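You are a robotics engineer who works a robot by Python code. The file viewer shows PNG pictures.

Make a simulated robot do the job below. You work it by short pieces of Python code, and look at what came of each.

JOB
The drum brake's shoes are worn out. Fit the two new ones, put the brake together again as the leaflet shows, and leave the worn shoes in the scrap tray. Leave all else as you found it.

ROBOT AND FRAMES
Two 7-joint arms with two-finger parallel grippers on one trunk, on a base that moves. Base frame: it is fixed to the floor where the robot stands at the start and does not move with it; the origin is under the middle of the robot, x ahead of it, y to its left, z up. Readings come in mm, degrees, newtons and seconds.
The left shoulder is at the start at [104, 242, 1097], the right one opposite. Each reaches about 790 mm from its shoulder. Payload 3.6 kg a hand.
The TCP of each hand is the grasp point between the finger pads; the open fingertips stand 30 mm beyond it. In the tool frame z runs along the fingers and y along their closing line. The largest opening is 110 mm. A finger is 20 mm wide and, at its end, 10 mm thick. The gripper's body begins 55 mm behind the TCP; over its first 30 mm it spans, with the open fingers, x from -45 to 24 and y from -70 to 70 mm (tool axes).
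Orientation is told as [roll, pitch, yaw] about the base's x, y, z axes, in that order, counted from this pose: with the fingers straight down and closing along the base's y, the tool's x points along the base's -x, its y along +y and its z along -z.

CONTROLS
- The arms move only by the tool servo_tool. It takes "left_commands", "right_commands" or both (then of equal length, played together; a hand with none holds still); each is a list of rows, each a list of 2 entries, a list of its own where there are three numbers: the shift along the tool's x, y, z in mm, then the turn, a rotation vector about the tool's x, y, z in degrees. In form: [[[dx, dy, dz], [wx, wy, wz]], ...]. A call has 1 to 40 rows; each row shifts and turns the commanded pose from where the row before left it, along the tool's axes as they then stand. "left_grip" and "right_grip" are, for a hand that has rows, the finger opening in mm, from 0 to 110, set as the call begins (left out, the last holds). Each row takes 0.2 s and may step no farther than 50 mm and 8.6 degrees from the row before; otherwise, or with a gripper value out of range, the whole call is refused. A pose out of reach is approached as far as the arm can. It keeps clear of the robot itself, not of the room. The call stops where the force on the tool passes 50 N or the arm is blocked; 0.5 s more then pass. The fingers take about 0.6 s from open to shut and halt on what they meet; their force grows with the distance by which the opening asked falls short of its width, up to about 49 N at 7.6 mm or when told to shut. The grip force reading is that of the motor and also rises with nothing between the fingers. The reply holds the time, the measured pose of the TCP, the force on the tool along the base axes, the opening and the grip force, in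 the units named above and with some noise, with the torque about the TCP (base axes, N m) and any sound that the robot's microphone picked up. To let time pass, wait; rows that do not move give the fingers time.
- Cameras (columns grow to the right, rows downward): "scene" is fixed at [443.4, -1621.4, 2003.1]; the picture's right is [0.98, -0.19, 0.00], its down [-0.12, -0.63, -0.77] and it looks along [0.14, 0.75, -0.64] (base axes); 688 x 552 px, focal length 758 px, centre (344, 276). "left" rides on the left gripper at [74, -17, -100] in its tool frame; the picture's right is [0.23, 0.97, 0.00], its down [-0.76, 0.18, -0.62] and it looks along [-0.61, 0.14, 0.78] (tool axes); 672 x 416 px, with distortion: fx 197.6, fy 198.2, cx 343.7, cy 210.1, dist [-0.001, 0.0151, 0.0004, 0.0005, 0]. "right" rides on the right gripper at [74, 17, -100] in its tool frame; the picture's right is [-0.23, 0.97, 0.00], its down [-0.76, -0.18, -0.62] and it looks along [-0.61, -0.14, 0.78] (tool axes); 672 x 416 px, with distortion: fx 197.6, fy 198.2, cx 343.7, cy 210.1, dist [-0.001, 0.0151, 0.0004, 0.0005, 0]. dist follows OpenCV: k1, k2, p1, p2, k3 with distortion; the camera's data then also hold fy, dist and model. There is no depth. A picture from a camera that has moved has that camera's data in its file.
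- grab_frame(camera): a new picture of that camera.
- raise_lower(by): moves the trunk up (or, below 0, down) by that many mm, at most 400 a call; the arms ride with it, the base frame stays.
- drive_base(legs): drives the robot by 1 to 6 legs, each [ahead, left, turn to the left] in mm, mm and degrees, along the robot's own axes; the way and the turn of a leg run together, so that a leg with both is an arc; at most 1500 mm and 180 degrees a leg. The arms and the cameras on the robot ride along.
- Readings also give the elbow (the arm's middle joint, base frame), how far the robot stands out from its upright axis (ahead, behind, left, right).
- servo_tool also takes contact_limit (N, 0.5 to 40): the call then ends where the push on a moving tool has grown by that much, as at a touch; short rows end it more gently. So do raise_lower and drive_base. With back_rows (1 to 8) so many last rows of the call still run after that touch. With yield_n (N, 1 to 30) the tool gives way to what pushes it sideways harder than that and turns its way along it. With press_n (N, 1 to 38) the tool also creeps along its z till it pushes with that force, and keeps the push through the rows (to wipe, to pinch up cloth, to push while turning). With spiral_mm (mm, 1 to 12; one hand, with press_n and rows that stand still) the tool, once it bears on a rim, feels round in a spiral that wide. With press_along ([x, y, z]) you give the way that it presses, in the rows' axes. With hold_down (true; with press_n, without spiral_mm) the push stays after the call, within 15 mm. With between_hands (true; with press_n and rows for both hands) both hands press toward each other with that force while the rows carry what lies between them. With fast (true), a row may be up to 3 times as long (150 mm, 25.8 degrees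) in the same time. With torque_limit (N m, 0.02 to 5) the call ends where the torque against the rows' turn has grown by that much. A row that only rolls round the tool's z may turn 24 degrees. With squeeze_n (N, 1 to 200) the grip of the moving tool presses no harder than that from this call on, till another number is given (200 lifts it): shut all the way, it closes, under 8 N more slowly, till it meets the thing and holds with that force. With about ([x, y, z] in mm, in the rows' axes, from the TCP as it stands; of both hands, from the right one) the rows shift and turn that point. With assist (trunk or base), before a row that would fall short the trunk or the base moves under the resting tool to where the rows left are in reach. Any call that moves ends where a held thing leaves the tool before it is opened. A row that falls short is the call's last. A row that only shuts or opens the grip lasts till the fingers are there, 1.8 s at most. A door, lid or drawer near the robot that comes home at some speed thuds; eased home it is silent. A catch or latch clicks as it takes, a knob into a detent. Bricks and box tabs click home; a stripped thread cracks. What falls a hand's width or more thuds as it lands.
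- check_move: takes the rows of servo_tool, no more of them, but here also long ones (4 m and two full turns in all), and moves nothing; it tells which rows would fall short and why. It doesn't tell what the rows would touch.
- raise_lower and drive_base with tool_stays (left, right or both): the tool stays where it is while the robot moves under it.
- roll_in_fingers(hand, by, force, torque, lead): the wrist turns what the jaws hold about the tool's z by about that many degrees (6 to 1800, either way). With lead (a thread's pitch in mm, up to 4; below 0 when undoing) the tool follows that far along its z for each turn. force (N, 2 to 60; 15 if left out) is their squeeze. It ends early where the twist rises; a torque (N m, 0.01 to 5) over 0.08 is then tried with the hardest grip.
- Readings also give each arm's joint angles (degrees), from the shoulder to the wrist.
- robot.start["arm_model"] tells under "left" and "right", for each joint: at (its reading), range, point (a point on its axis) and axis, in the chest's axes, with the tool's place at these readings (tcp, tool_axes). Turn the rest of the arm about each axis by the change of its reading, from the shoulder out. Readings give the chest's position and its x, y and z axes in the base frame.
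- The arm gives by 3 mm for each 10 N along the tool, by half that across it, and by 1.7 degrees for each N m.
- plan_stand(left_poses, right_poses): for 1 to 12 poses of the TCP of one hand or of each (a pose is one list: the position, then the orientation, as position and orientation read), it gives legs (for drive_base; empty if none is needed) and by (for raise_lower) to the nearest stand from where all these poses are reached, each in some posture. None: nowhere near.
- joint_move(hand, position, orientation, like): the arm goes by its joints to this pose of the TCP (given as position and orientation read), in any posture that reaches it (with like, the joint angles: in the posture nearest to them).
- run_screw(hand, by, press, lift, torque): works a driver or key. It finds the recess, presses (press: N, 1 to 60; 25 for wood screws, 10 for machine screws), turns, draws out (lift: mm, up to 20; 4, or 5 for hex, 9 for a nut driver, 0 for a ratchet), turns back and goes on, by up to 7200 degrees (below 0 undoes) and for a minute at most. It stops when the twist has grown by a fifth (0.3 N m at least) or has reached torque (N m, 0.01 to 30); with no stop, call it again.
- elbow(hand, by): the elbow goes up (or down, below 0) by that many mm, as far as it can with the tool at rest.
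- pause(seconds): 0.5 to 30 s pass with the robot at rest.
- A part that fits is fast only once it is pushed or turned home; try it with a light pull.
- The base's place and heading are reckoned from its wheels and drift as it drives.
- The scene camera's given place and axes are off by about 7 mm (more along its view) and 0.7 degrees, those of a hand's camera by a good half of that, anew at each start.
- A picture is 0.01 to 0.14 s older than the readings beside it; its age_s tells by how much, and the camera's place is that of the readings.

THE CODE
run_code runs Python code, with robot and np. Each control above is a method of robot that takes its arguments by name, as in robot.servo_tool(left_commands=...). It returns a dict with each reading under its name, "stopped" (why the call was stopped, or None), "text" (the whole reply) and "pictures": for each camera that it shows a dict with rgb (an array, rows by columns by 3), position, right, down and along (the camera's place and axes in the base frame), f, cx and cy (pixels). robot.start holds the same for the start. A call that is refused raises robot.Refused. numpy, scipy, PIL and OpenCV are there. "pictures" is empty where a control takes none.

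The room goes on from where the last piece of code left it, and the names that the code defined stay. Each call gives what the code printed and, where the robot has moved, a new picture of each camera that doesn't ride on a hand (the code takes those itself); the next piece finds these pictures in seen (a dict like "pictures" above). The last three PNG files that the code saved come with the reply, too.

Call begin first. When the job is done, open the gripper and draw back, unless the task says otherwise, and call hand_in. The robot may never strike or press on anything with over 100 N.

Request:
begin()

```text
The code runs in /workdir/runs/start0.
t: 0.0
left_position: [441.4, 112.9, 1120.0]
left_orientation: [0.0, 0.0, 0.0]
left_ft_force: [-0.2, -1.0, -0.3]
left_torque: [0.02, -0.01, 0.0]
left_finger_gap: 110.3
left_grasp_force: 0.1
left_joint angles: [141.0, 31.1, -96.5, 103.3, 163.5, -117.5, 111.6]
left_elbow: [328.3, 375.7, 1264.7]
right_position: [326.7, -250.8, 1193.3]
right_orientation: [0.1, 0.0, -0.1]
right_ft_force: [0.2, -0.7, 0.7]
right_torque: [-0.01, -0.01, -0.02]
right_finger_gap: 110.2
right_grasp_force: 0.0
right_joint angles: [15.4, 135.5, 39.2, 117.4, -70.7, 116.6, -172.5]
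right_elbow: [116.6, -447.5, 1333.0]
trunk travel left (down, up): [-215.0, 548.0]
robot x, y, heading: [-0.3, 1.1, -0.0]
stands out: [497.0, 270.0, 441.0, 525.0]
chest position: [85.1, 0.1, 1102.4]
chest axes: [[0.9721, 0.0, -0.2347], [0.0, 1.0, 0.0001], [0.2347, -0.0001, 0.9721]]
at 0 s; pictures: scene
```

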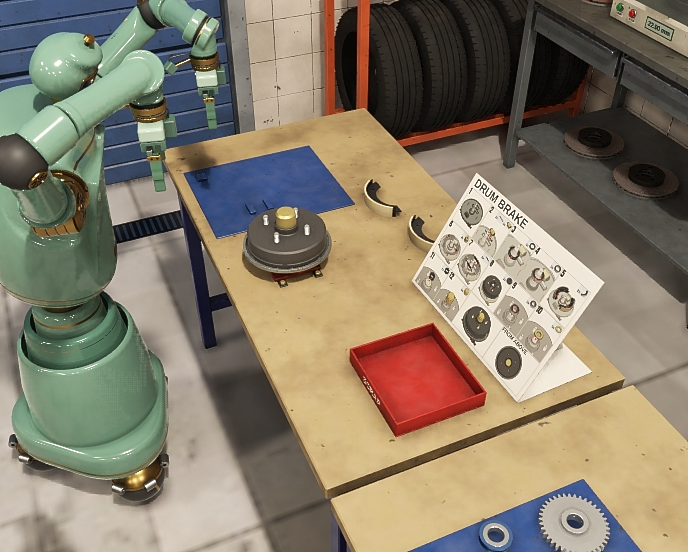

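```python
from PIL import Image
import cv2
print(robot.start.keys())
print(robot.start['arm_model'])
def save(pic,name,scale=1,crop=None):
    im=Image.fromarray(np.asarray(pic['rgb']).astype(np.uint8))
    if crop: im=im.crop(crop)
    if scale!=1: im=im.resize((int(im.width*scale),int(im.height*scale)),Image.LANCZOS)
    im.save(name)
for c in ['left','right']:
    r=robot.grab_frame(camera=c)
    p=r['pictures'][c]
    print({k:v for k,v in p.items() if k!='rgb'})
    save(p,c+'.png',2)
r=robot.grab_frame(camera='scene');p=r['pictures']['scene']
print({k:v for k,v in p.items() if k!='rgb'})
save(p,'sc.png',4,(400,160,620,410))
```

```text
dict_keys(['stopped', 'text', 't', 'left_position', 'left_orientation', 'left_ft_force', 'left_torque', 'left_finger_gap', 'left_grasp_force', 'left_joint angles', 'left_elbow', 'right_position', 'right_orientation', 'right_ft_force', 'right_torque', 'right_finger_gap', 'right_grasp_force', 'right_joint angles', 'right_elbow', 'trunk travel left (down, up)', 'robot x, y, heading', 'stands out', 'chest position', 'chest axes', 'pictures', 'arm_model'])
{'left': {'at': [140.99, 31.09, -96.47, 103.3, 163.53, -117.46, 111.56], 'range': [[-66.0, 170.0], [-23.0, 147.0], [-147.0, 147.0], [2.0, 144.0], [-164.0, 164.0], [-164.0, 164.0], [-172.0, 172.0]], 'point': [[19.4, 173.7, 0.2], [19.4, 241.8, 0.1], [69.8, 290.1, 62.5], [199.4, 378.1, 217.4], [242.8, 299.8, 253.8], [296.8, 114.3, 286.3], [309.7, 114.3, 232.9]], 'axis': [[0.0, -1.0, 0.0001], [-0.7774, 0.0, 0.6291], [-0.5387, -0.5164, -0.6657], [0.7358, 0.0964, -0.6703], [-0.2753, 0.9469, -0.166], [-0.9006, 0.3182, 0.296], [-0.2356, 0.0009, 0.9718]], 'slides': [False, False, False, False, False, False, False], 'tcp': [341.5, 114.1, 101.7], 'tool_axes': [[-0.9718, -0.0006, -0.2356], [-0.0004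, 1.0, -0.001], [0.2356, -0.0009, -0.9718]]}, 'right': {'at': [15.37, 135.5, 39.21, 117.39, -70.66, 116.64, -172.46], 'range': [[-66.0, 170.0], [-23.0, 147.0], [-147.0, 147.0], [2.0, 144.0], [-164.0, 164.0], [-164.0, 164.0], [-172.0, 172.0]], 'point': [[19.4, -173.6, 0.2], [19.4, -241.6, 0.2], [1.6, -307.2, 64.5], [-21.4, -447.2, 233.2], [41.7, -392.6, 282.1], [168.2, -251.1, 330.2], [181.1, -251.0, 276.7]], 'axis': [[0.0, -1.0, 0.0001], [-0.9641, 0.0, -0.2655], [-0.1894, -0.7009, 0.6877], [-0.7537, 0.5527, 0.3557], [0.6459, 0.7228, 0.2455], [0.0077, 0.859, -0.512], [0.2353, 0.0009, -0.9719]], 'slides': [False, False, False, False, False, False, False], 'tcp': [212.9, -250.9, 145.5], 'tool_axes': [[-0.9719, 0.0008, -0.2353], [0.0006, 1.0, 0.001], [0.2353, 0.0009, -0.9719]]}}
{'position': array([ 365.8,   95.5, 1219.6]), 'right': array([-2.280e-01,  9.737e-01, -1.000e-04]), 'down': array([0.7614, 0.1783, 0.6232]), 'along': array([ 0.6069,  0.142 , -0.782 ]), 'f': 197.6, 'cx': 343.7, 'cy': 210.1, 'fy': 198.2, 'dist': array([-0.001 ,  0.0151,  0.0004,  0.0005,  0.    ]), 'model': 'radial', 'age_s': 0.088}
{'position': array([ 254. , -235.6, 1292.5]), 'right': array([0.2291, 0.9734, 0.0011]), 'down': array([ 0.7626, -0.1802,  0.6212]), 'along': array([ 0.6049, -0.1415, -0.7836]), 'f': 197.6, 'cx': 343.7, 'cy': 210.1, 'fy': 198.2, 'dist': array([-0.001 ,  0.0151,  0.0004,  0.0005,  0.    ]), 'model': 'radial', 'age_s': 0.1}
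{'position': array([  443.4, -1621.4,  2003.1]), 'right': array([ 0.9827, -0.1855,  0.    ]), 'down': array([-0.1194, -0.6328, -0.7651]), 'along': array([ 0.1419,  0.7518, -0.6439]), 'f': 758.3, 'cx': 344.0, 'cy': 276.0, 'age_s': 0.089}
at 0 s; pictures: left.png, right.png, sc.png
```

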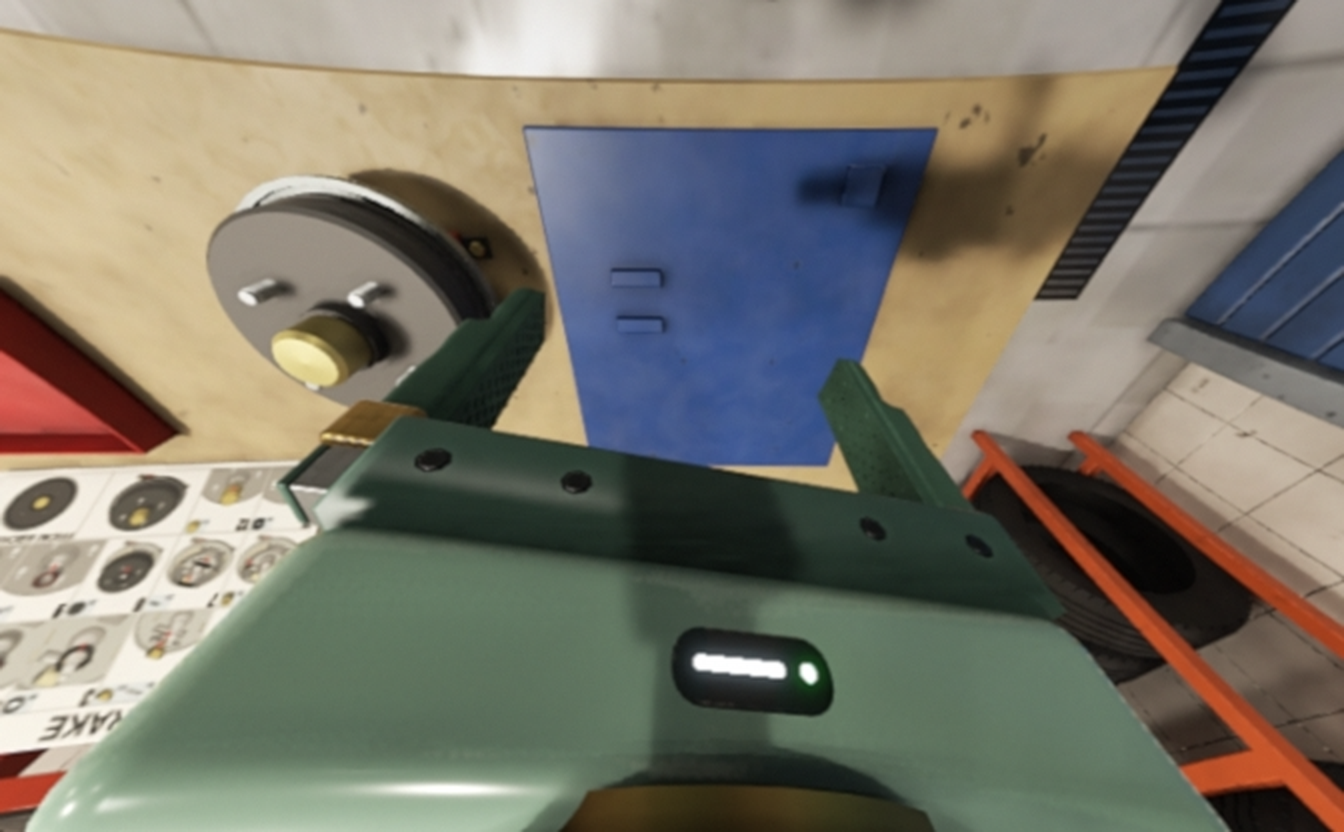

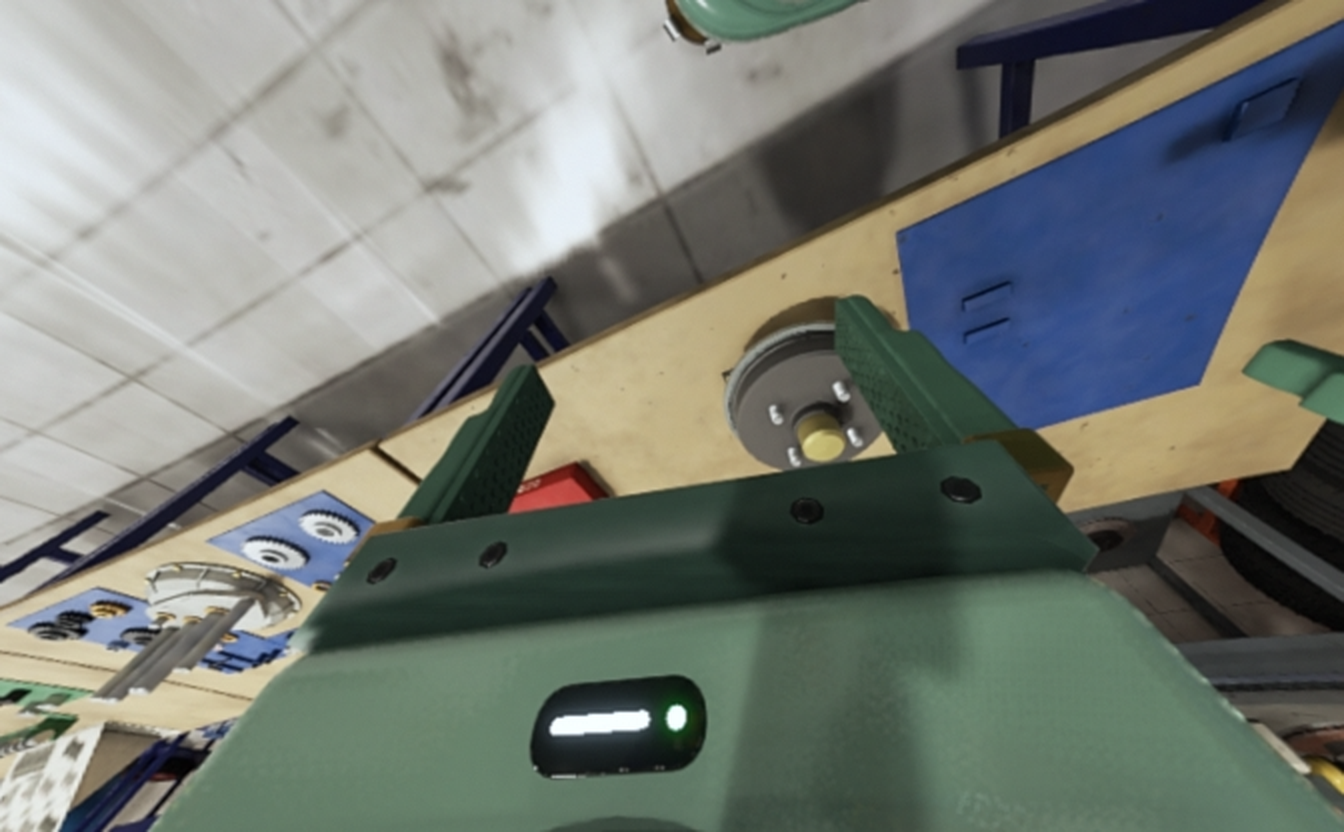

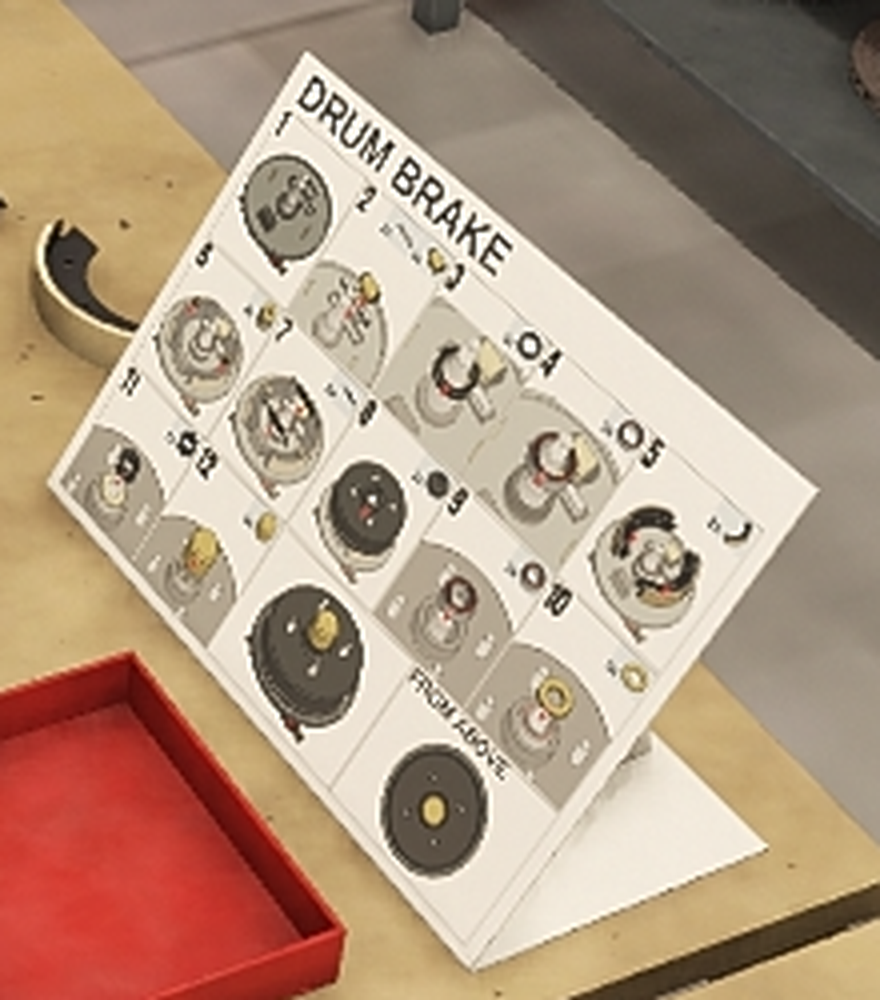

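```python
from scipy.spatial.transform import Rotation as Rot
import time, pickle
np.set_printoptions(precision=1,suppress=True,linewidth=160)
R0=np.diag([-1.,1,-1])
def o2R(o): return Rot.from_euler('xyz',o,degrees=True).as_matrix()@R0
def R2o(R): return Rot.from_matrix(R@R0.T).as_euler('xyz',degrees=True)
def ray(p,u,v):
    if 'dist' in p and p['dist'] is not None:
        K=np.array([[p['f'],0,p['cx']],[0,p['fy'],p['cy']],[0,0,1]])
        x,y=cv2.undistortPointsIter(np.array([[[u,v]]],float),K,np.array(p['dist'],float),None,None,(3,100,1e-9))[0,0]
    else:
        x=(u-p['cx'])/p['f'];y=(v-p['cy'])/p['f']
    d=np.array(p['right'])*x+np.array(p['down'])*y+np.array(p['along'])
    return np.array(p['position'],float),d/np.linalg.norm(d)
def proj(p,X):
    X=np.atleast_2d(np.array(X,float))-np.array(p['position'])
    c=np.stack([X@p['right'],X@p['down'],X@p['along']],1)
    x=c[:,0]/c[:,2];y=c[:,1]/c[:,2]
    if 'dist' in p:
        k1,k2,p1,p2,k3=p['dist'];r2=x*x+y*y
        s=1+k1*r2+k2*r2**2+k3*r2**3
        x,y=x*s+2*p1*x*y+p2*(r2+2*x*x),y*s+p1*(r2+2*y*y)+2*p2*x*y
    return np.stack([x*p['f']+p['cx'],y*p.get('fy',p['f'])+p['cy']],1)
def onz(p,u,v,z):
    o,d=ray(p,u,v);return o+d*(z-o[2])/d[2]
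def tri(*obs):
    A=np.zeros((3,3));b=np.zeros(3);rs=[]
    for p,u,v in obs:
        o,d=ray(p,u,v);M=np.eye(3)-np.outer(d,d);A+=M;b+=M@o;rs.append((o,M))
    X=np.linalg.solve(A,b)
    return X,np.array([np.linalg.norm(M@(X-o)) for o,M in rs])
def grab(c): return robot.grab_frame(camera=c)['pictures'][c]
PL=grab('left');PR=grab('right');PS=grab('scene')
print(tri((PL,262,63.5),(PR,448,116),(PS,216.5,238)))
print(tri((PL,414,232),(PR,600,192),(PS,308,146)))
print('cap',tri((PL,152,177),(PR,411.5,222),(PS,286,212.5)))
```

```text
(array([411.6, -32.5, 820.2]), array([2.4, 4. , 2.5]))
(array([710.2, 377.2, 823.1]), array([4.6, 5.2, 1. ]))
cap (array([ 579. , -151.6,  958.1]), array([5.2, 3.1, 4.3]))
at 0 s; pictures: none, as the robot has not moved
```

```python
for n,uv in dict(lbl=(412.5,281),lbr=(518,402),lback=(592,372),tray1=(396,436),tray2=(485,404),shoe1=(380,205),shoe2=(420,240),tabl=(166,150),tabl2=(365,108),tabr=(325,490),tabr2=(624,380)).items():
    print(n,onz(PS,*uv,820))
for n,uv in dict(t1=(350,349),t2=(433,323),t3=(486,392),t4=(396,424)).items(): print(n,onz(PS,*uv,855))
bl=onz(PS,412.5,281,820);br=onz(PS,518,402,820)
e=(br-bl)/np.linalg.norm(br-bl)
for uv,b in (((477,173),bl),((605,282),br)):
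    o,d=ray(PS,*uv); t=((b-o)@e)/(d@e); print(o+t*d)
save(PS,'sc.png',4,(170,130,450,310))
```

```text
lbl [ 862.5 -288.9  820. ]
lbr [ 976.7 -694.5  820. ]
lback [1159.2 -645.5  820. ]
tray1 [ 713.8 -731.8  820. ]
tray2 [ 909.4 -687.1  820. ]
shoe1 [856.3  37.2 820. ]
shoe2 [ 922.5 -135.2  820. ]
tabl [285.6 440.2 820. ]
tabl2 [931.1 590.4 820. ]
tabr [ 558.4 -826.3  820. ]
tabr2 [1215.  -678.9  820. ]
t1 [ 664.5 -518.3  855. ]
t2 [ 858.3 -474.2  855. ]
t3 [ 907.6 -685.6  855. ]
t4 [ 712.6 -730.4  855. ]
[1007.  -248.3 1082.3]
[1122.6 -653.4 1081.8]
at 0 s; pictures: sc.png
```

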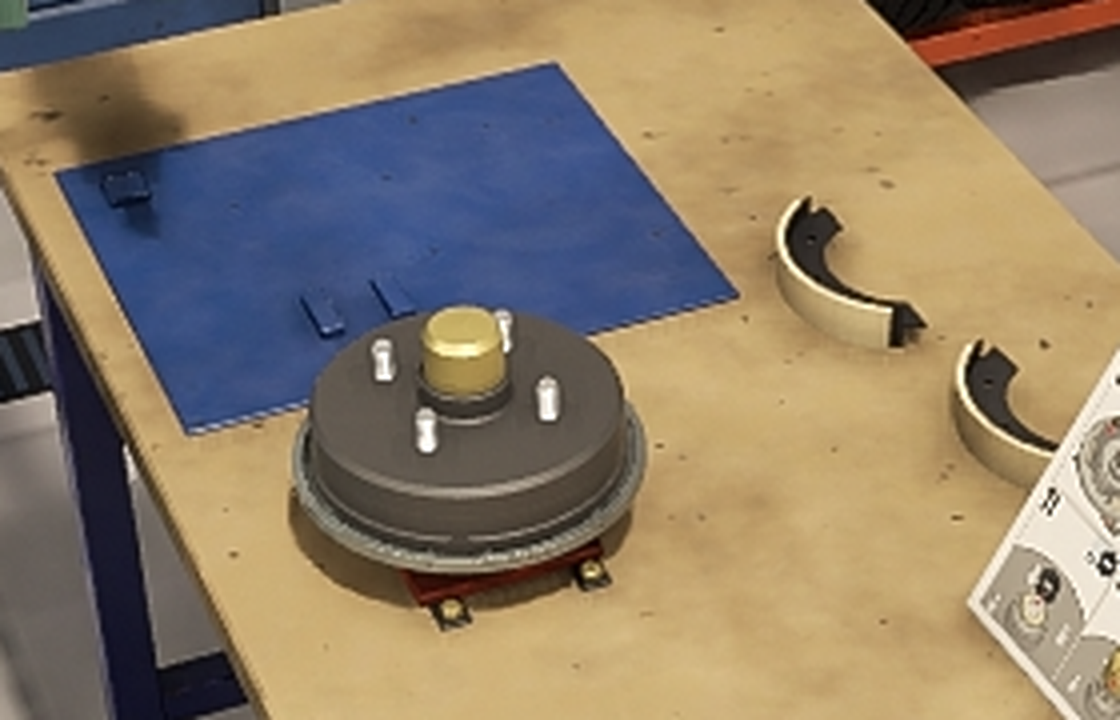

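```python
S=dict(robot.start)
def upd(r):
    global S
    S.update({k:v for k,v in r.items() if k!='pictures'}); return r
def pose(h): return np.array(S[h+'_position'],float),o2R(S[h+'_orientation'])
def rows_to(p0,R_0,p1,R1,step=25,astep=6,nmin=1):
    rv=Rot.from_matrix(R_0.T@R1).as_rotvec(degrees=True)
    n=int(max(nmin,np.ceil(np.linalg.norm(p1-p0)/step),np.ceil(np.linalg.norm(rv)/astep)))
    rows=[];R=R_0.copy();dR=Rot.from_rotvec(rv/n,degrees=True).as_matrix()
    for i in range(n):
        rows.append([[float(x) for x in R.T@(p1-p0)/n],[float(x) for x in rv/n]]);R=R@dR
    return rows
def rep(h,r=None):
    print(h,'pos',np.array(S[h+'_position']),'ori',np.array(S[h+'_orientation']),'F',np.array(S[h+'_ft_force']),'T',S[h+'_torque'],'gap',S[h+'_finger_gap'],'gf',S[h+'_grasp_force'],'stop:',S['stopped'])
    extra=[l for l in S['text'].split('\n') if not l.startswith(('t:','left_','right_','trunk travel','robot x','stands out','chest '))]
    if extra: print('   |',' / '.join(extra))
def move(h,p=None,o=None,grip=None,step=30,astep=7,quiet=False,**kw):
    p0,R_0=pose(h)
    p1=p0 if p is None else np.array(p,float)
    R1=R_0 if o is None else (np.array(o) if np.ndim(o)==2 else o2R(o))
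    rows=rows_to(p0,R_0,p1,R1,step,astep)
    while rows:
        a={h+'_commands':rows[:40]};rows=rows[40:]
        if grip is not None:a[h+'_grip']=grip
        r=upd(robot.servo_tool(**a,**kw))
        if r['stopped']:break
    if not quiet: rep(h)
    return r
def chk(h,p,o):
    p0,R_0=pose(h);R1=np.array(o) if np.ndim(o)==2 else o2R(o)
    r=robot.check_move(**{h+'_commands':rows_to(p0,R_0,np.array(p,float),R1,45,8)[:40]});print(r['text']);return r
LB=np.array([862.5,-288.9,820]);LE=np.array([114.2,-405.6,0]);LU=np.array([145,41,262.])
Le=LE/np.linalg.norm(LE);Lu=LU/np.linalg.norm(LU);Ln=np.cross(Le,Lu);print(Ln)
CAM={'left':np.array([74,-17,-100.]),'right':np.array([74,17,-100.])}
def leafpose(a,b,d=175):
    R=o2R([0,-65,15.7]);tgt=LB+a*LE+b*LU
    v=R@np.array([-0.2,-0.05,1]);v/=np.linalg.norm(v)
    c=tgt-v*d
    return c-R@CAM['right'],R
ps=[]
for a in (.1,.9):
    for b in (.2,.8):
        p,R=leafpose(a,b);ps.append([list(map(float,p)),list(map(float,R2o(R)))]);print(p,(p+R[:,2]*30-LB)@Ln)
try: print(robot.plan_stand(right_poses=ps)['text'])
except Exception as e: print(e); print(robot.plan_stand(right_poses=[a+b for a,b in ps])['text'])
```

```text
[-0.8 -0.2  0.5]
[ 859.1 -342.3  938.6] 44.64338930738613
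[ 946.1 -317.7 1095.8] 44.64338930738616
[ 950.4 -666.8  938.6] 44.64338930738614
[1037.4 -642.2 1095.8] 44.64338930738636
a pose must be a list of 6 entries
legs: [[300.0, -300.0, 0.0], [0.0, 0.0, 15.0]]
by: 100.0
at 0 s; pictures: scene
```

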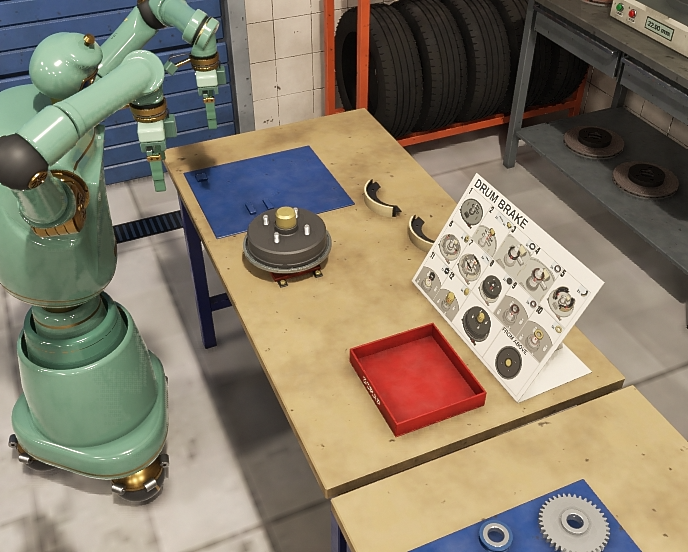

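```python
def ony(p,u,v,y):
    o,d=ray(p,u,v);return o+d*(y-o[1])/d[1]
for uv in [(103,180),(115,240),(112,280),(103,300),(125,312),(142,335),(163,370),(168,410),(166,440)]:
    print(uv,ony(PS,*uv,0))
print(onz(PS,150,495,30),onz(PS,20,455,30), onz(PS,210,346,0), onz(PS,340,551,600))
save(PS,'sc.png',2.5,(0,100,380,552))
```

```text
(103, 180) [ 160.7    0.  1007.5]
(115, 240) [154.7   0.  827.3]
(112, 280) [122.5   0.  698.4]
(103, 300) [ 86.2   0.  633.1]
(125, 312) [134.8   0.  580.6]
(142, 335) [164.9   0.  486.4]
(163, 370) [200.6   0.  334. ]
(168, 410) [188.7   0.  153.6]
(166, 440) [161.2   0.   10.2]
[ 114.9 -214.9   30. ] [-289.3    9.9   30. ] [323.5 414.3   0. ] [ 585.7 -824.5  600. ]
at 0 s; pictures: sc.png
```

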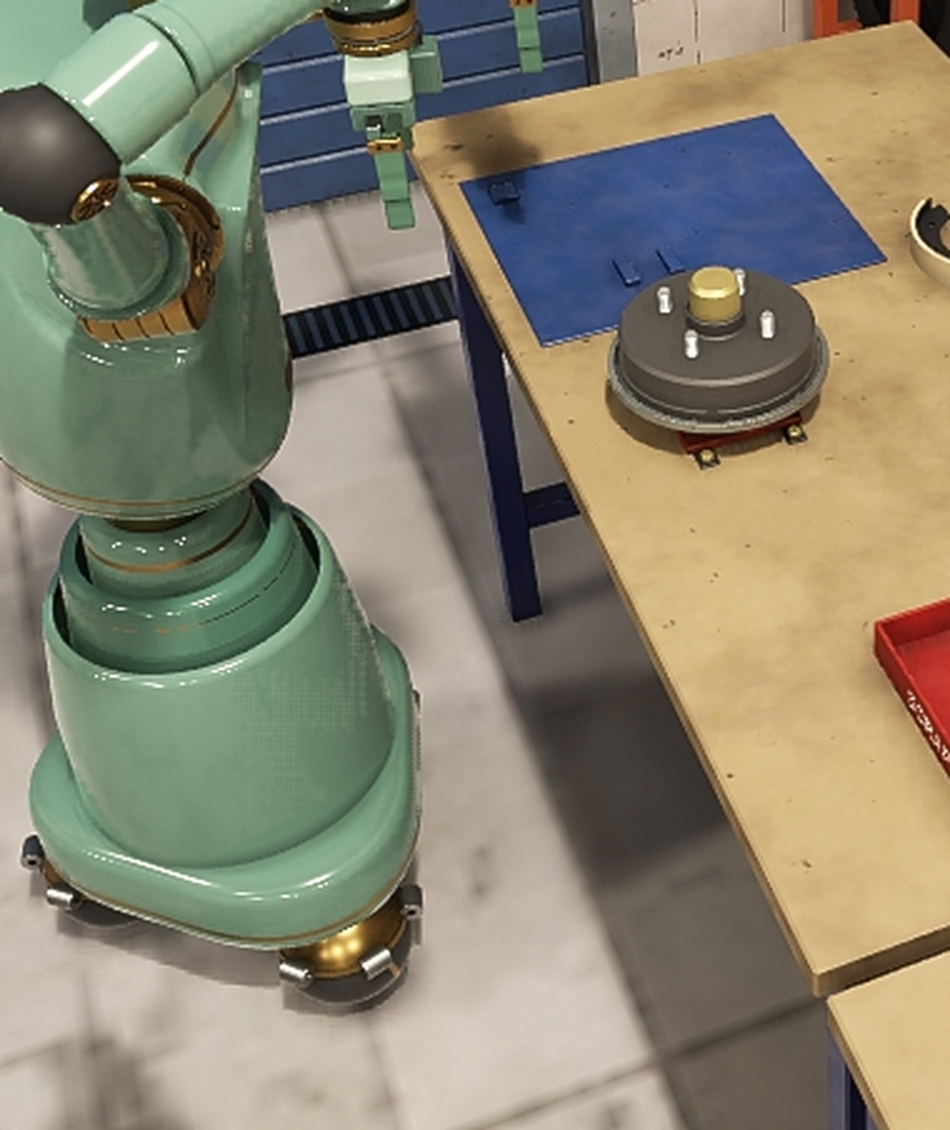

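```python
r=upd(robot.drive_base(legs=[[0,0,12.3],[0,-334,0],[120,0,0]]));print(r['text'])
for a in (.1,.9):
    for b in (.2,.8):
        chk('right',*leafpose(a,b))
```

```text
t: 5.0
left_position: [599.2, -109.3, 1120.9]
left_orientation: [0.0, 0.1, 11.9]
left_ft_force: [-0.4, 0.0, 0.1]
left_torque: [-0.01, 0.0, 0.0]
left_finger_gap: 110.3
left_grasp_force: 0.1
left_joint angles: [141.0, 31.0, -96.5, 103.3, 163.6, -117.5, 111.6]
left_elbow: [437.0, 124.7, 1268.0]
right_position: [561.1, -491.0, 1193.5]
right_orientation: [0.1, -0.1, 11.8]
right_ft_force: [-0.3, 0.3, -0.2]
right_torque: [0.0, 0.01, 0.0]
right_finger_gap: 110.2
right_grasp_force: 0.0
right_joint angles: [15.4, 135.5, 39.2, 117.4, -70.7, 116.7, -172.5]
right_elbow: [398.3, -725.0, 1334.8]
trunk travel left (down, up): [-215.0, 548.0]
robot x, y, heading: [185.4, -309.8, 11.9]
stands out: [496.0, 291.0, 440.0, 525.0]
chest position: [273.1, -294.6, 1102.5]
chest axes: [[0.9517, 0.1986, -0.2341], [-0.2043, 0.9789, 0.0001], [0.2292, 0.0478, 0.9722]]
right hand would fall short: row 9, 10 (row 9: joint 2, 5 at its end (1 is at the shoulder); short by 11.0 mm and 2.0 degrees; another posture of the arm reaches the last pose; with assist the robot looks for a place from which the rows are in reach)
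every row is in reach
every row is in reach
right hand would fall short: row 9, 10, 11, 12 (row 9: joint 7 at its end (1 is at the shoulder); short by 11.0 mm and 1.0 degrees; another posture of the arm reaches the last pose; with assist the robot looks for a place from which the rows are in reach)
at 5 s; pictures: scene
```

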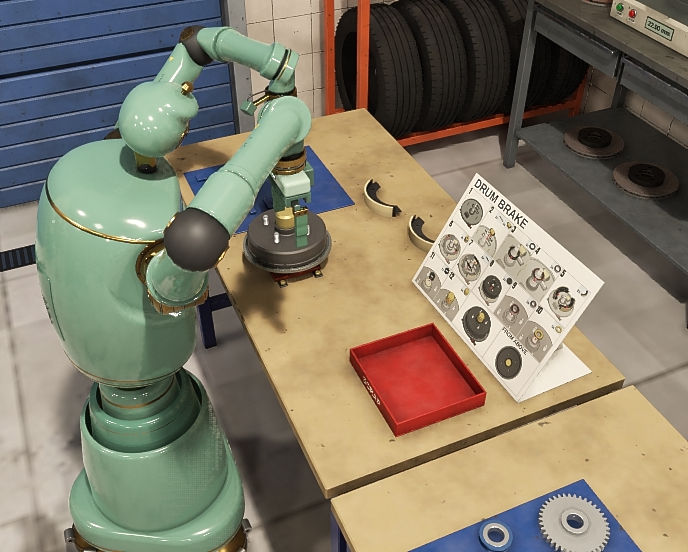

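```python
from scipy.optimize import least_squares
AM=robot.start['arm_model']
def chest():
    return np.array(S['chest position'],float),np.array(S['chest axes'],float).T
def fk(h,q,ch=None,full=False):
    m=AM[h];R=np.eye(3);t=np.zeros(3);pts=[]
    for i in range(7):
        a=np.array(m['axis'][i]);p=np.array(m['point'][i])
        pts.append(R@p+t)
        Ri=Rot.from_rotvec(a/np.linalg.norm(a)*np.radians(q[i]-m['at'][i])).as_matrix()
        t=t+R@(p-Ri@p);R=R@Ri
    cp,cR=ch or chest()
    P=cp+cR@(R@np.array(m['tcp'])+t);RR=cR@R@np.array(m['tool_axes']).T
    if full: return P,RR,[cp+cR@x for x in pts]
    return P,RR
for h in ('left','right'):
    P,RR=fk(h,S[h+'_joint angles']);print(P,R2o(RR),pose(h)[0])
def ik(h,p,R,n=25,ch=None,seed=0,q0=None):
    rg=np.array(AM[h]['range']);mid=rg.mean(1);hw=(rg[:,1]-rg[:,0])/2
    rng=np.random.default_rng(seed);out=[]
    def f(q):
        P,RR=fk(h,q,ch)
        return np.r_[P-p,Rot.from_matrix(R.T@RR).as_rotvec()*300,0.3*((q-mid)/hw)**3]
    for i in range(n):
        s=least_squares(f,mid+hw*rng.uniform(-.8,.8,7) if q0 is None else np.clip(q0,rg[:,0]+1,rg[:,1]-1),bounds=(rg[:,0],rg[:,1]),max_nfev=60)
        if np.linalg.norm(s.fun[:6])<2:
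            if all(np.abs(s.x-o[1]).max()>15 for o in out): out.append((np.min(hw-np.abs(s.x-mid)),s.x,fk(h,s.x,ch,True)[2][3]))
        if q0 is not None:break
    return sorted(out,key=lambda x:-x[0])
t=time.time()
for o in ik('right',*leafpose(.5,.5),n=12):print(round(o[0]),o[1],o[2])
print(time.time()-t)
```

```text
[ 597.9 -110.6 1121.2] [ 0.  -0.  11.8] [ 599.2 -109.3 1120.9]
[ 560.2 -491.1 1194.1] [ 0.  -0.1 11.7] [ 561.1 -491.  1193.5]
47 [ 56.8  30.5 -11.3  97.   51.5 -81.   34.3] [ 575.  -635.3  919.9]
47 [ 65.6  47.  -34.1  97.   54.7 -68.3  48.1] [ 573.4 -700.4  978.8]
47 [ 89.3  58.2 -70.8  97.   54.2 -53.7  63. ] [ 572.6 -735.1 1061.3]
16 [-41.4 130.6  39.   97.   37.4 -30.7 101.5] [ 573.6 -708.4 1204.4]
12 [ 105.6   59.5  -92.9   97.  -152.3   46.8 -133.2] [ 572.7 -738.3 1103.2]
10 [  92.7   58.8  -75.5   97.  -153.7   52.2 -142.9] [ 572.6 -736.5 1070.3]
9 [ -45.9  127.6   46.4   97.  -155.4   33.4 -103. ] [ 573.3 -718.2 1186.4]
3 [135.8 -20.2 136.2  97.  -22.7 -60.  -96.9] [ 582.1 -386.3 1240.4]
4.135275840759277
at 5 s; pictures: none, as the robot has not moved
```

```python
def jm(h,p,o,like=None):
    o=R2o(np.array(o)) if np.ndim(o)==2 else o
    kw={} if like is None else {'like':[float(x) for x in like]}
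    r=upd(robot.joint_move(hand=h,position=[float(x) for x in p],orientation=[float(x) for x in o],**kw));rep(h);print(S[h+'_joint angles'],S[h+'_elbow']);return r
p,R=leafpose(.5,.55,300)
jm('right',p,R,[89,58,-70,110,54,-53,63])
P=grab('right');save(P,'a.png',2)
```

```text
right pos [ 836.2 -516.2 1060.1] ori [ -0.1 -65.1  15.7] F [ 0.5 -0.7  0. ] T [-0.01, 0.01, 0.02] gap 110.2 gf 0.0 stop: None
[102.8, 76.2, -80.6, 123.8, 60.1, -62.7, 75.8] [499.2, -797.6, 1101.5]
at 10 s; pictures: scene, a.png
```

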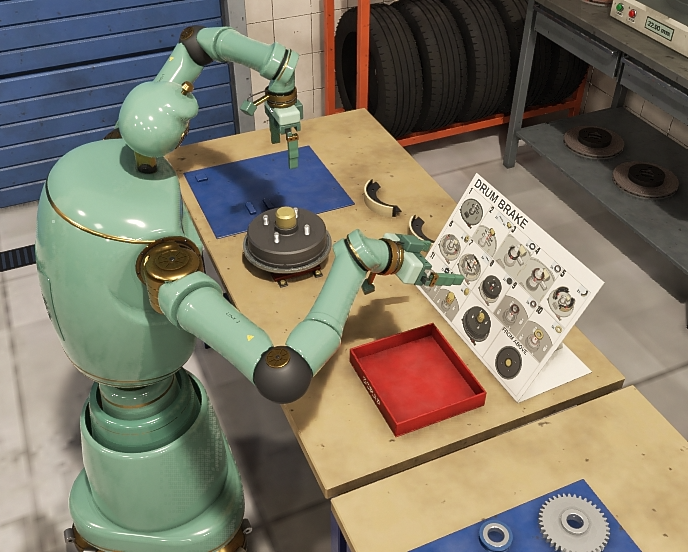

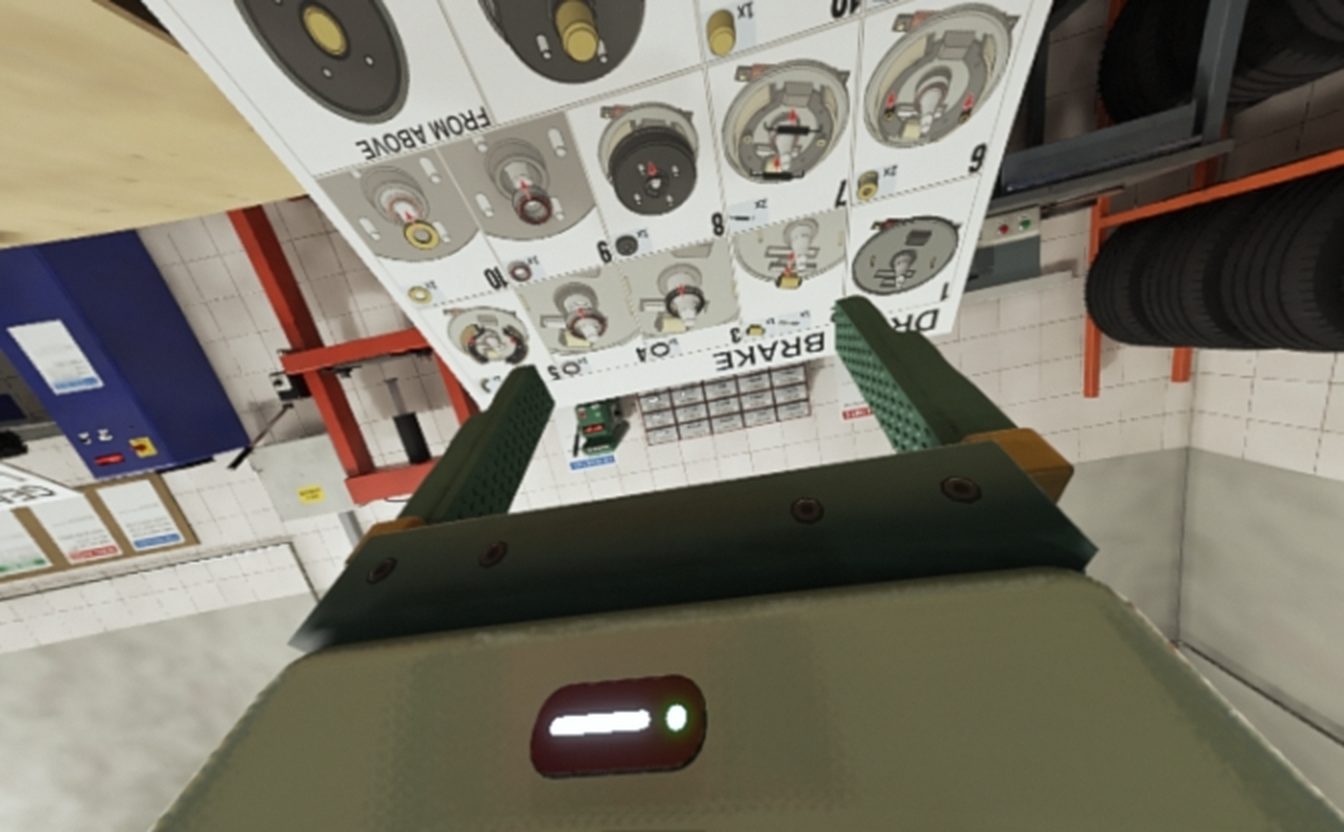

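```python
def grabn(c,n=3):
    ps=[grab(c) for i in range(n)]
    p=dict(ps[-1]);p['rgb']=np.mean([np.asarray(q['rgb'],np.float32) for q in ps],0)
    for k in ('position','right','down','along'):p[k]=np.mean([q[k] for q in ps],0)
    return p
def rect(p,O,ex,ey,w,h,s):
    # O = top-left, ex right, ey down (mm), s px/mm
    xs,ys=np.meshgrid(np.arange(int(w*s))/s,np.arange(int(h*s))/s)
    X=O+xs[...,None]*ex+ys[...,None]*ey
    uv=proj(p,X.reshape(-1,3)).reshape(*xs.shape,2).astype(np.float32)
    return np.clip(cv2.remap(np.asarray(p['rgb'],np.float32),uv[...,0],uv[...,1],cv2.INTER_CUBIC),0,255).astype(np.uint8)
def leafrect(p,a,b,w=220,h=150,s=6):
    c=LB+a*LE+b*LU
    return rect(p,c-Le*w/2+Lu*h/2,Le,-Lu,w,h,s)
Image.fromarray(leafrect(P,.5,.5,460,330,3)).save('a.png')
LP={}
def leafpose2(a,b,clear=40):
    R=o2R([0,-75,15.7]);tgt=LB+a*LE+b*LU
    v=R@np.array([-0.08,-0.02,1]);v/=np.linalg.norm(v)
    for d in np.arange(100,300,2):
        p=tgt-v*d-R@CAM['right']
        if (p+R[:,2]*30-LB)@Ln>clear:break
    return p,R
for a in (.2,.5,.8):
    for b in (.75,.45,.15): print(a,b,leafpose2(a,b)[0],leafpose2(a,b)[0]+leafpose2(a,b)[1]@CAM['right'])
```

```text
0.2 0.75 [ 961.6 -362.8 1090.3] [ 845.6 -377.8 1044.7]
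0.2 0.45 [ 918.1 -375.1 1011.7] [ 802.1 -390.1  966.1]
0.2 0.15 [ 874.6 -387.4  933.1] [ 758.6 -402.4  887.5]
0.5 0.75 [ 995.9 -484.5 1090.3] [ 879.8 -499.5 1044.7]
0.5 0.45 [ 952.4 -496.8 1011.7] [ 836.3 -511.8  966.1]
0.5 0.15 [ 908.9 -509.1  933.1] [ 792.8 -524.1  887.5]
0.8 0.75 [1030.1 -606.2 1090.3] [ 914.1 -621.1 1044.7]
0.8 0.45 [ 986.6 -618.5 1011.7] [ 870.6 -633.4  966.1]
0.8 0.15 [ 943.1 -630.8  933.1] [ 827.1 -645.7  887.5]
at 10 s; pictures: a.png
```

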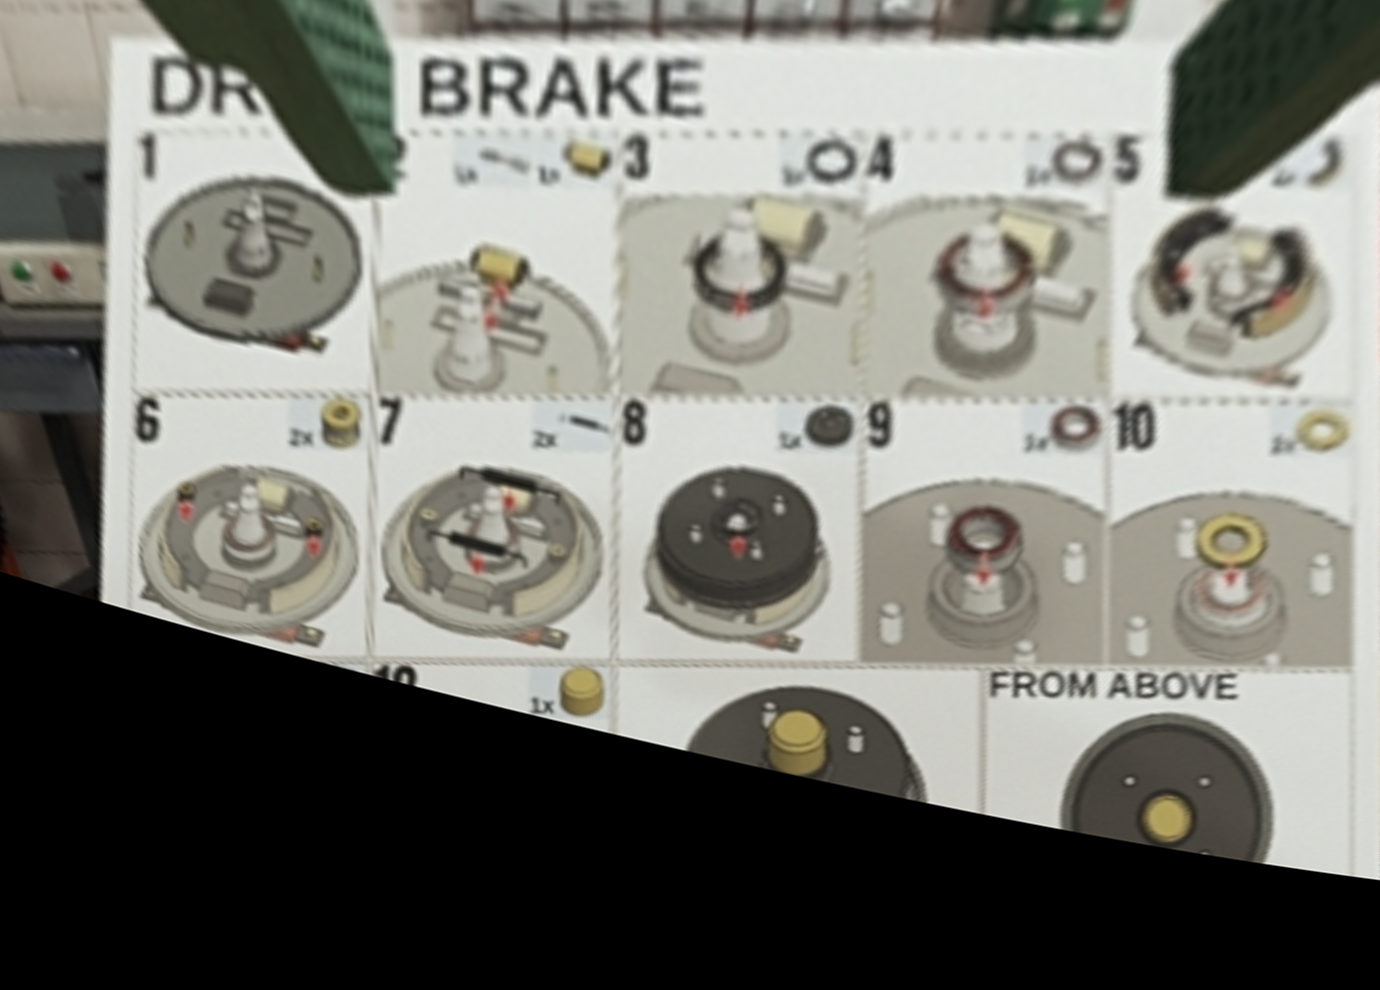

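```python
LB=LB+Le*18
for i,(a,b) in enumerate([(.2,.47),(.5,.47),(.8,.47)]):
    p,R=leafpose2(a,b,45)
    r=move('right',p,R)
    print(S['right_elbow'])
    if r['stopped']:break
    LP[(a,b)]=grabn('right',4)
    Image.fromarray(leafrect(LP[(a,b)],a,b,190,120,7)).save(f'l{i}.png')
```

```text
right pos [ 921.3 -393.4 1018. ] ori [  0.  -74.9  15.8] F [-0.4 -0.2  0.3] T [0.0, 0.02, -0.02] gap 110.2 gf 0.0 stop: None
   | right joints allow a turn about the tool's z of: [180.0, -310.0]
[601.8, -695.0, 1062.6]
right pos [ 953.5 -515.3 1017.5] ori [  0.1 -74.9  15.9] F [ 0.5 -0.3  0.4] T [-0.01, -0.02, 0.0] gap 110.2 gf 0.1 stop: None
   | right joints allow a turn about the tool's z of: [200.0, -300.0]
[555.1, -750.2, 1078.2]
right pos [ 989.3 -637.3 1017.8] ori [  0.1 -74.9  15.4] F [ 0.1 -0.4  0.3] T [-0.03, -0.01, -0.01] gap 110.2 gf 0.1 stop: None
   | right joints allow a turn about the tool's z of: [150.0, -330.0]
[537.0, -772.5, 1108.5]
at 15 s; pictures: scene, l0.png, l1.png, l2.png
```

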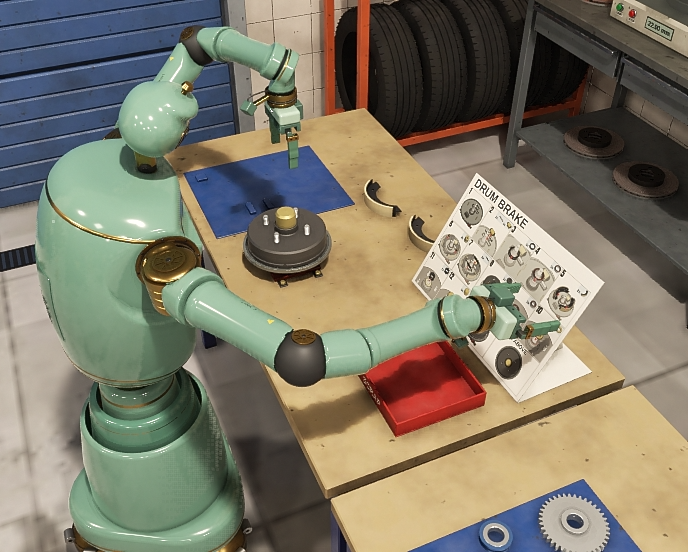

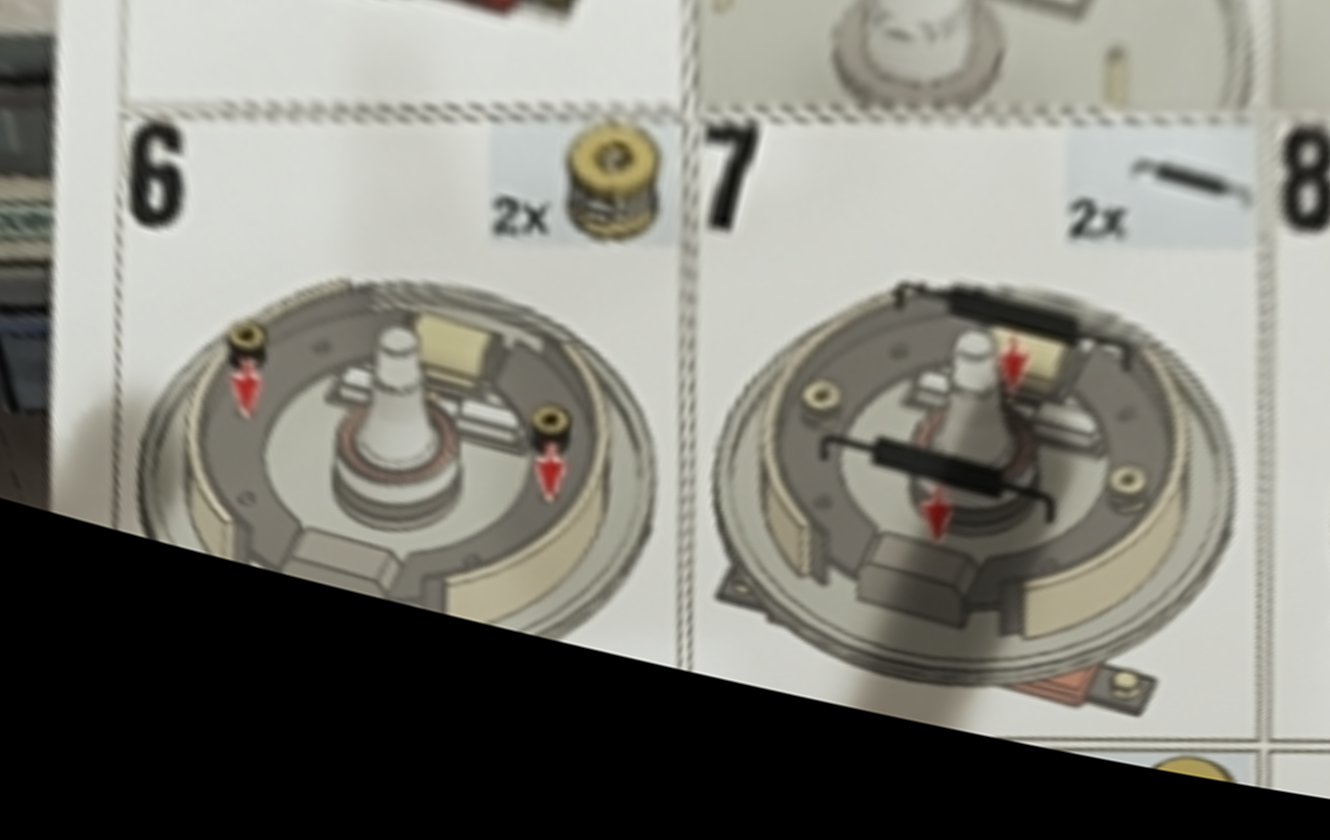

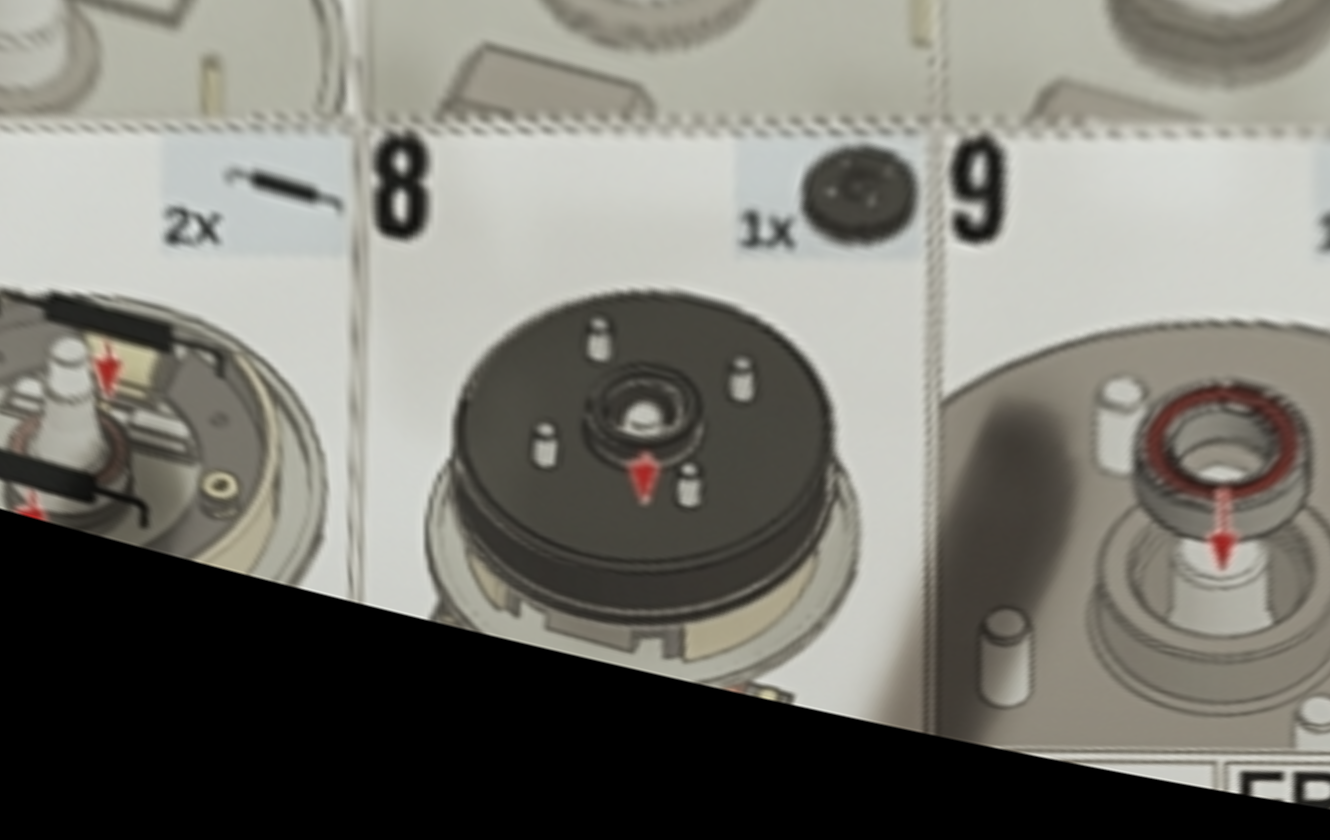

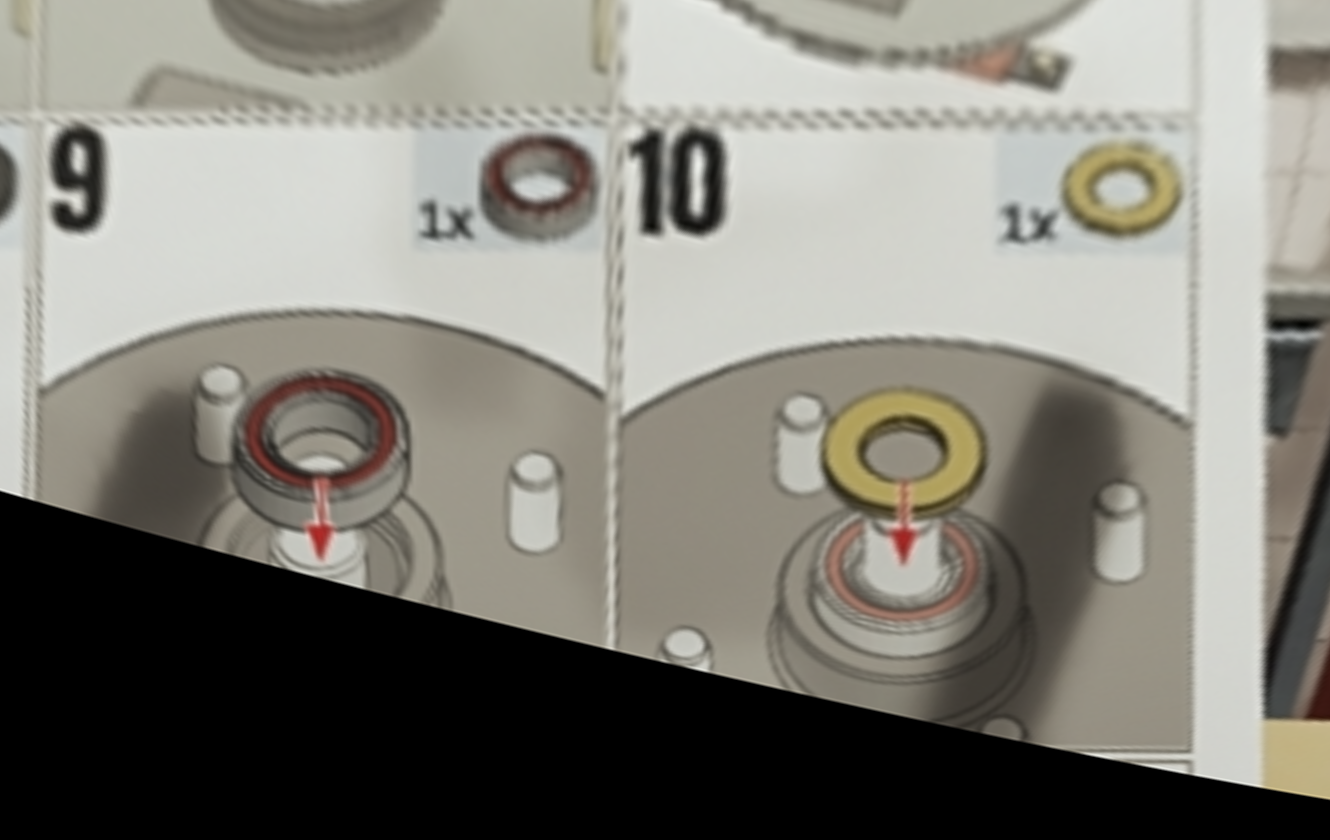

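```python
for i,(a,b) in enumerate([(.8,.72),(.5,.72),(.2,.72)]):
    p,R=leafpose2(a,b,45)
    r=move('right',p,R)
    if r['stopped']:break
    LP[(a,b)]=grabn('right',4)
    Image.fromarray(leafrect(LP[(a,b)],a,b+.04,190,120,7)).save(f'l{i}.png')
```

```text
right pos [1026.7 -623.6 1081.3] ori [ -0.6 -75.3  16.1] F [0.4 0.  0.1] T [-0.03, -0.01, 0.01] gap 110.2 gf 0.1 stop: None
   | right joints allow a turn about the tool's z of: [220.0, -190.0]
right pos [ 990.2 -505.1 1086.2] ori [  0.2 -74.8  15.4] F [-0.3 -1.   0. ] T [-0.02, 0.01, 0.01] gap 110.2 gf 0.0 stop: None
   | right joints allow a turn about the tool's z of: [210.0, -290.0]
right pos [ 956.  -385.8 1083.8] ori [  0.3 -74.8  15.6] F [-0.1  0.3 -0.5] T [0.02, 0.0, 0.01] gap 110.2 gf 0.1 stop: None
   | right joints allow a turn about the tool's z of: [180.0, -300.0]
at 20 s; pictures: scene, l0.png, l1.png, l2.png
```

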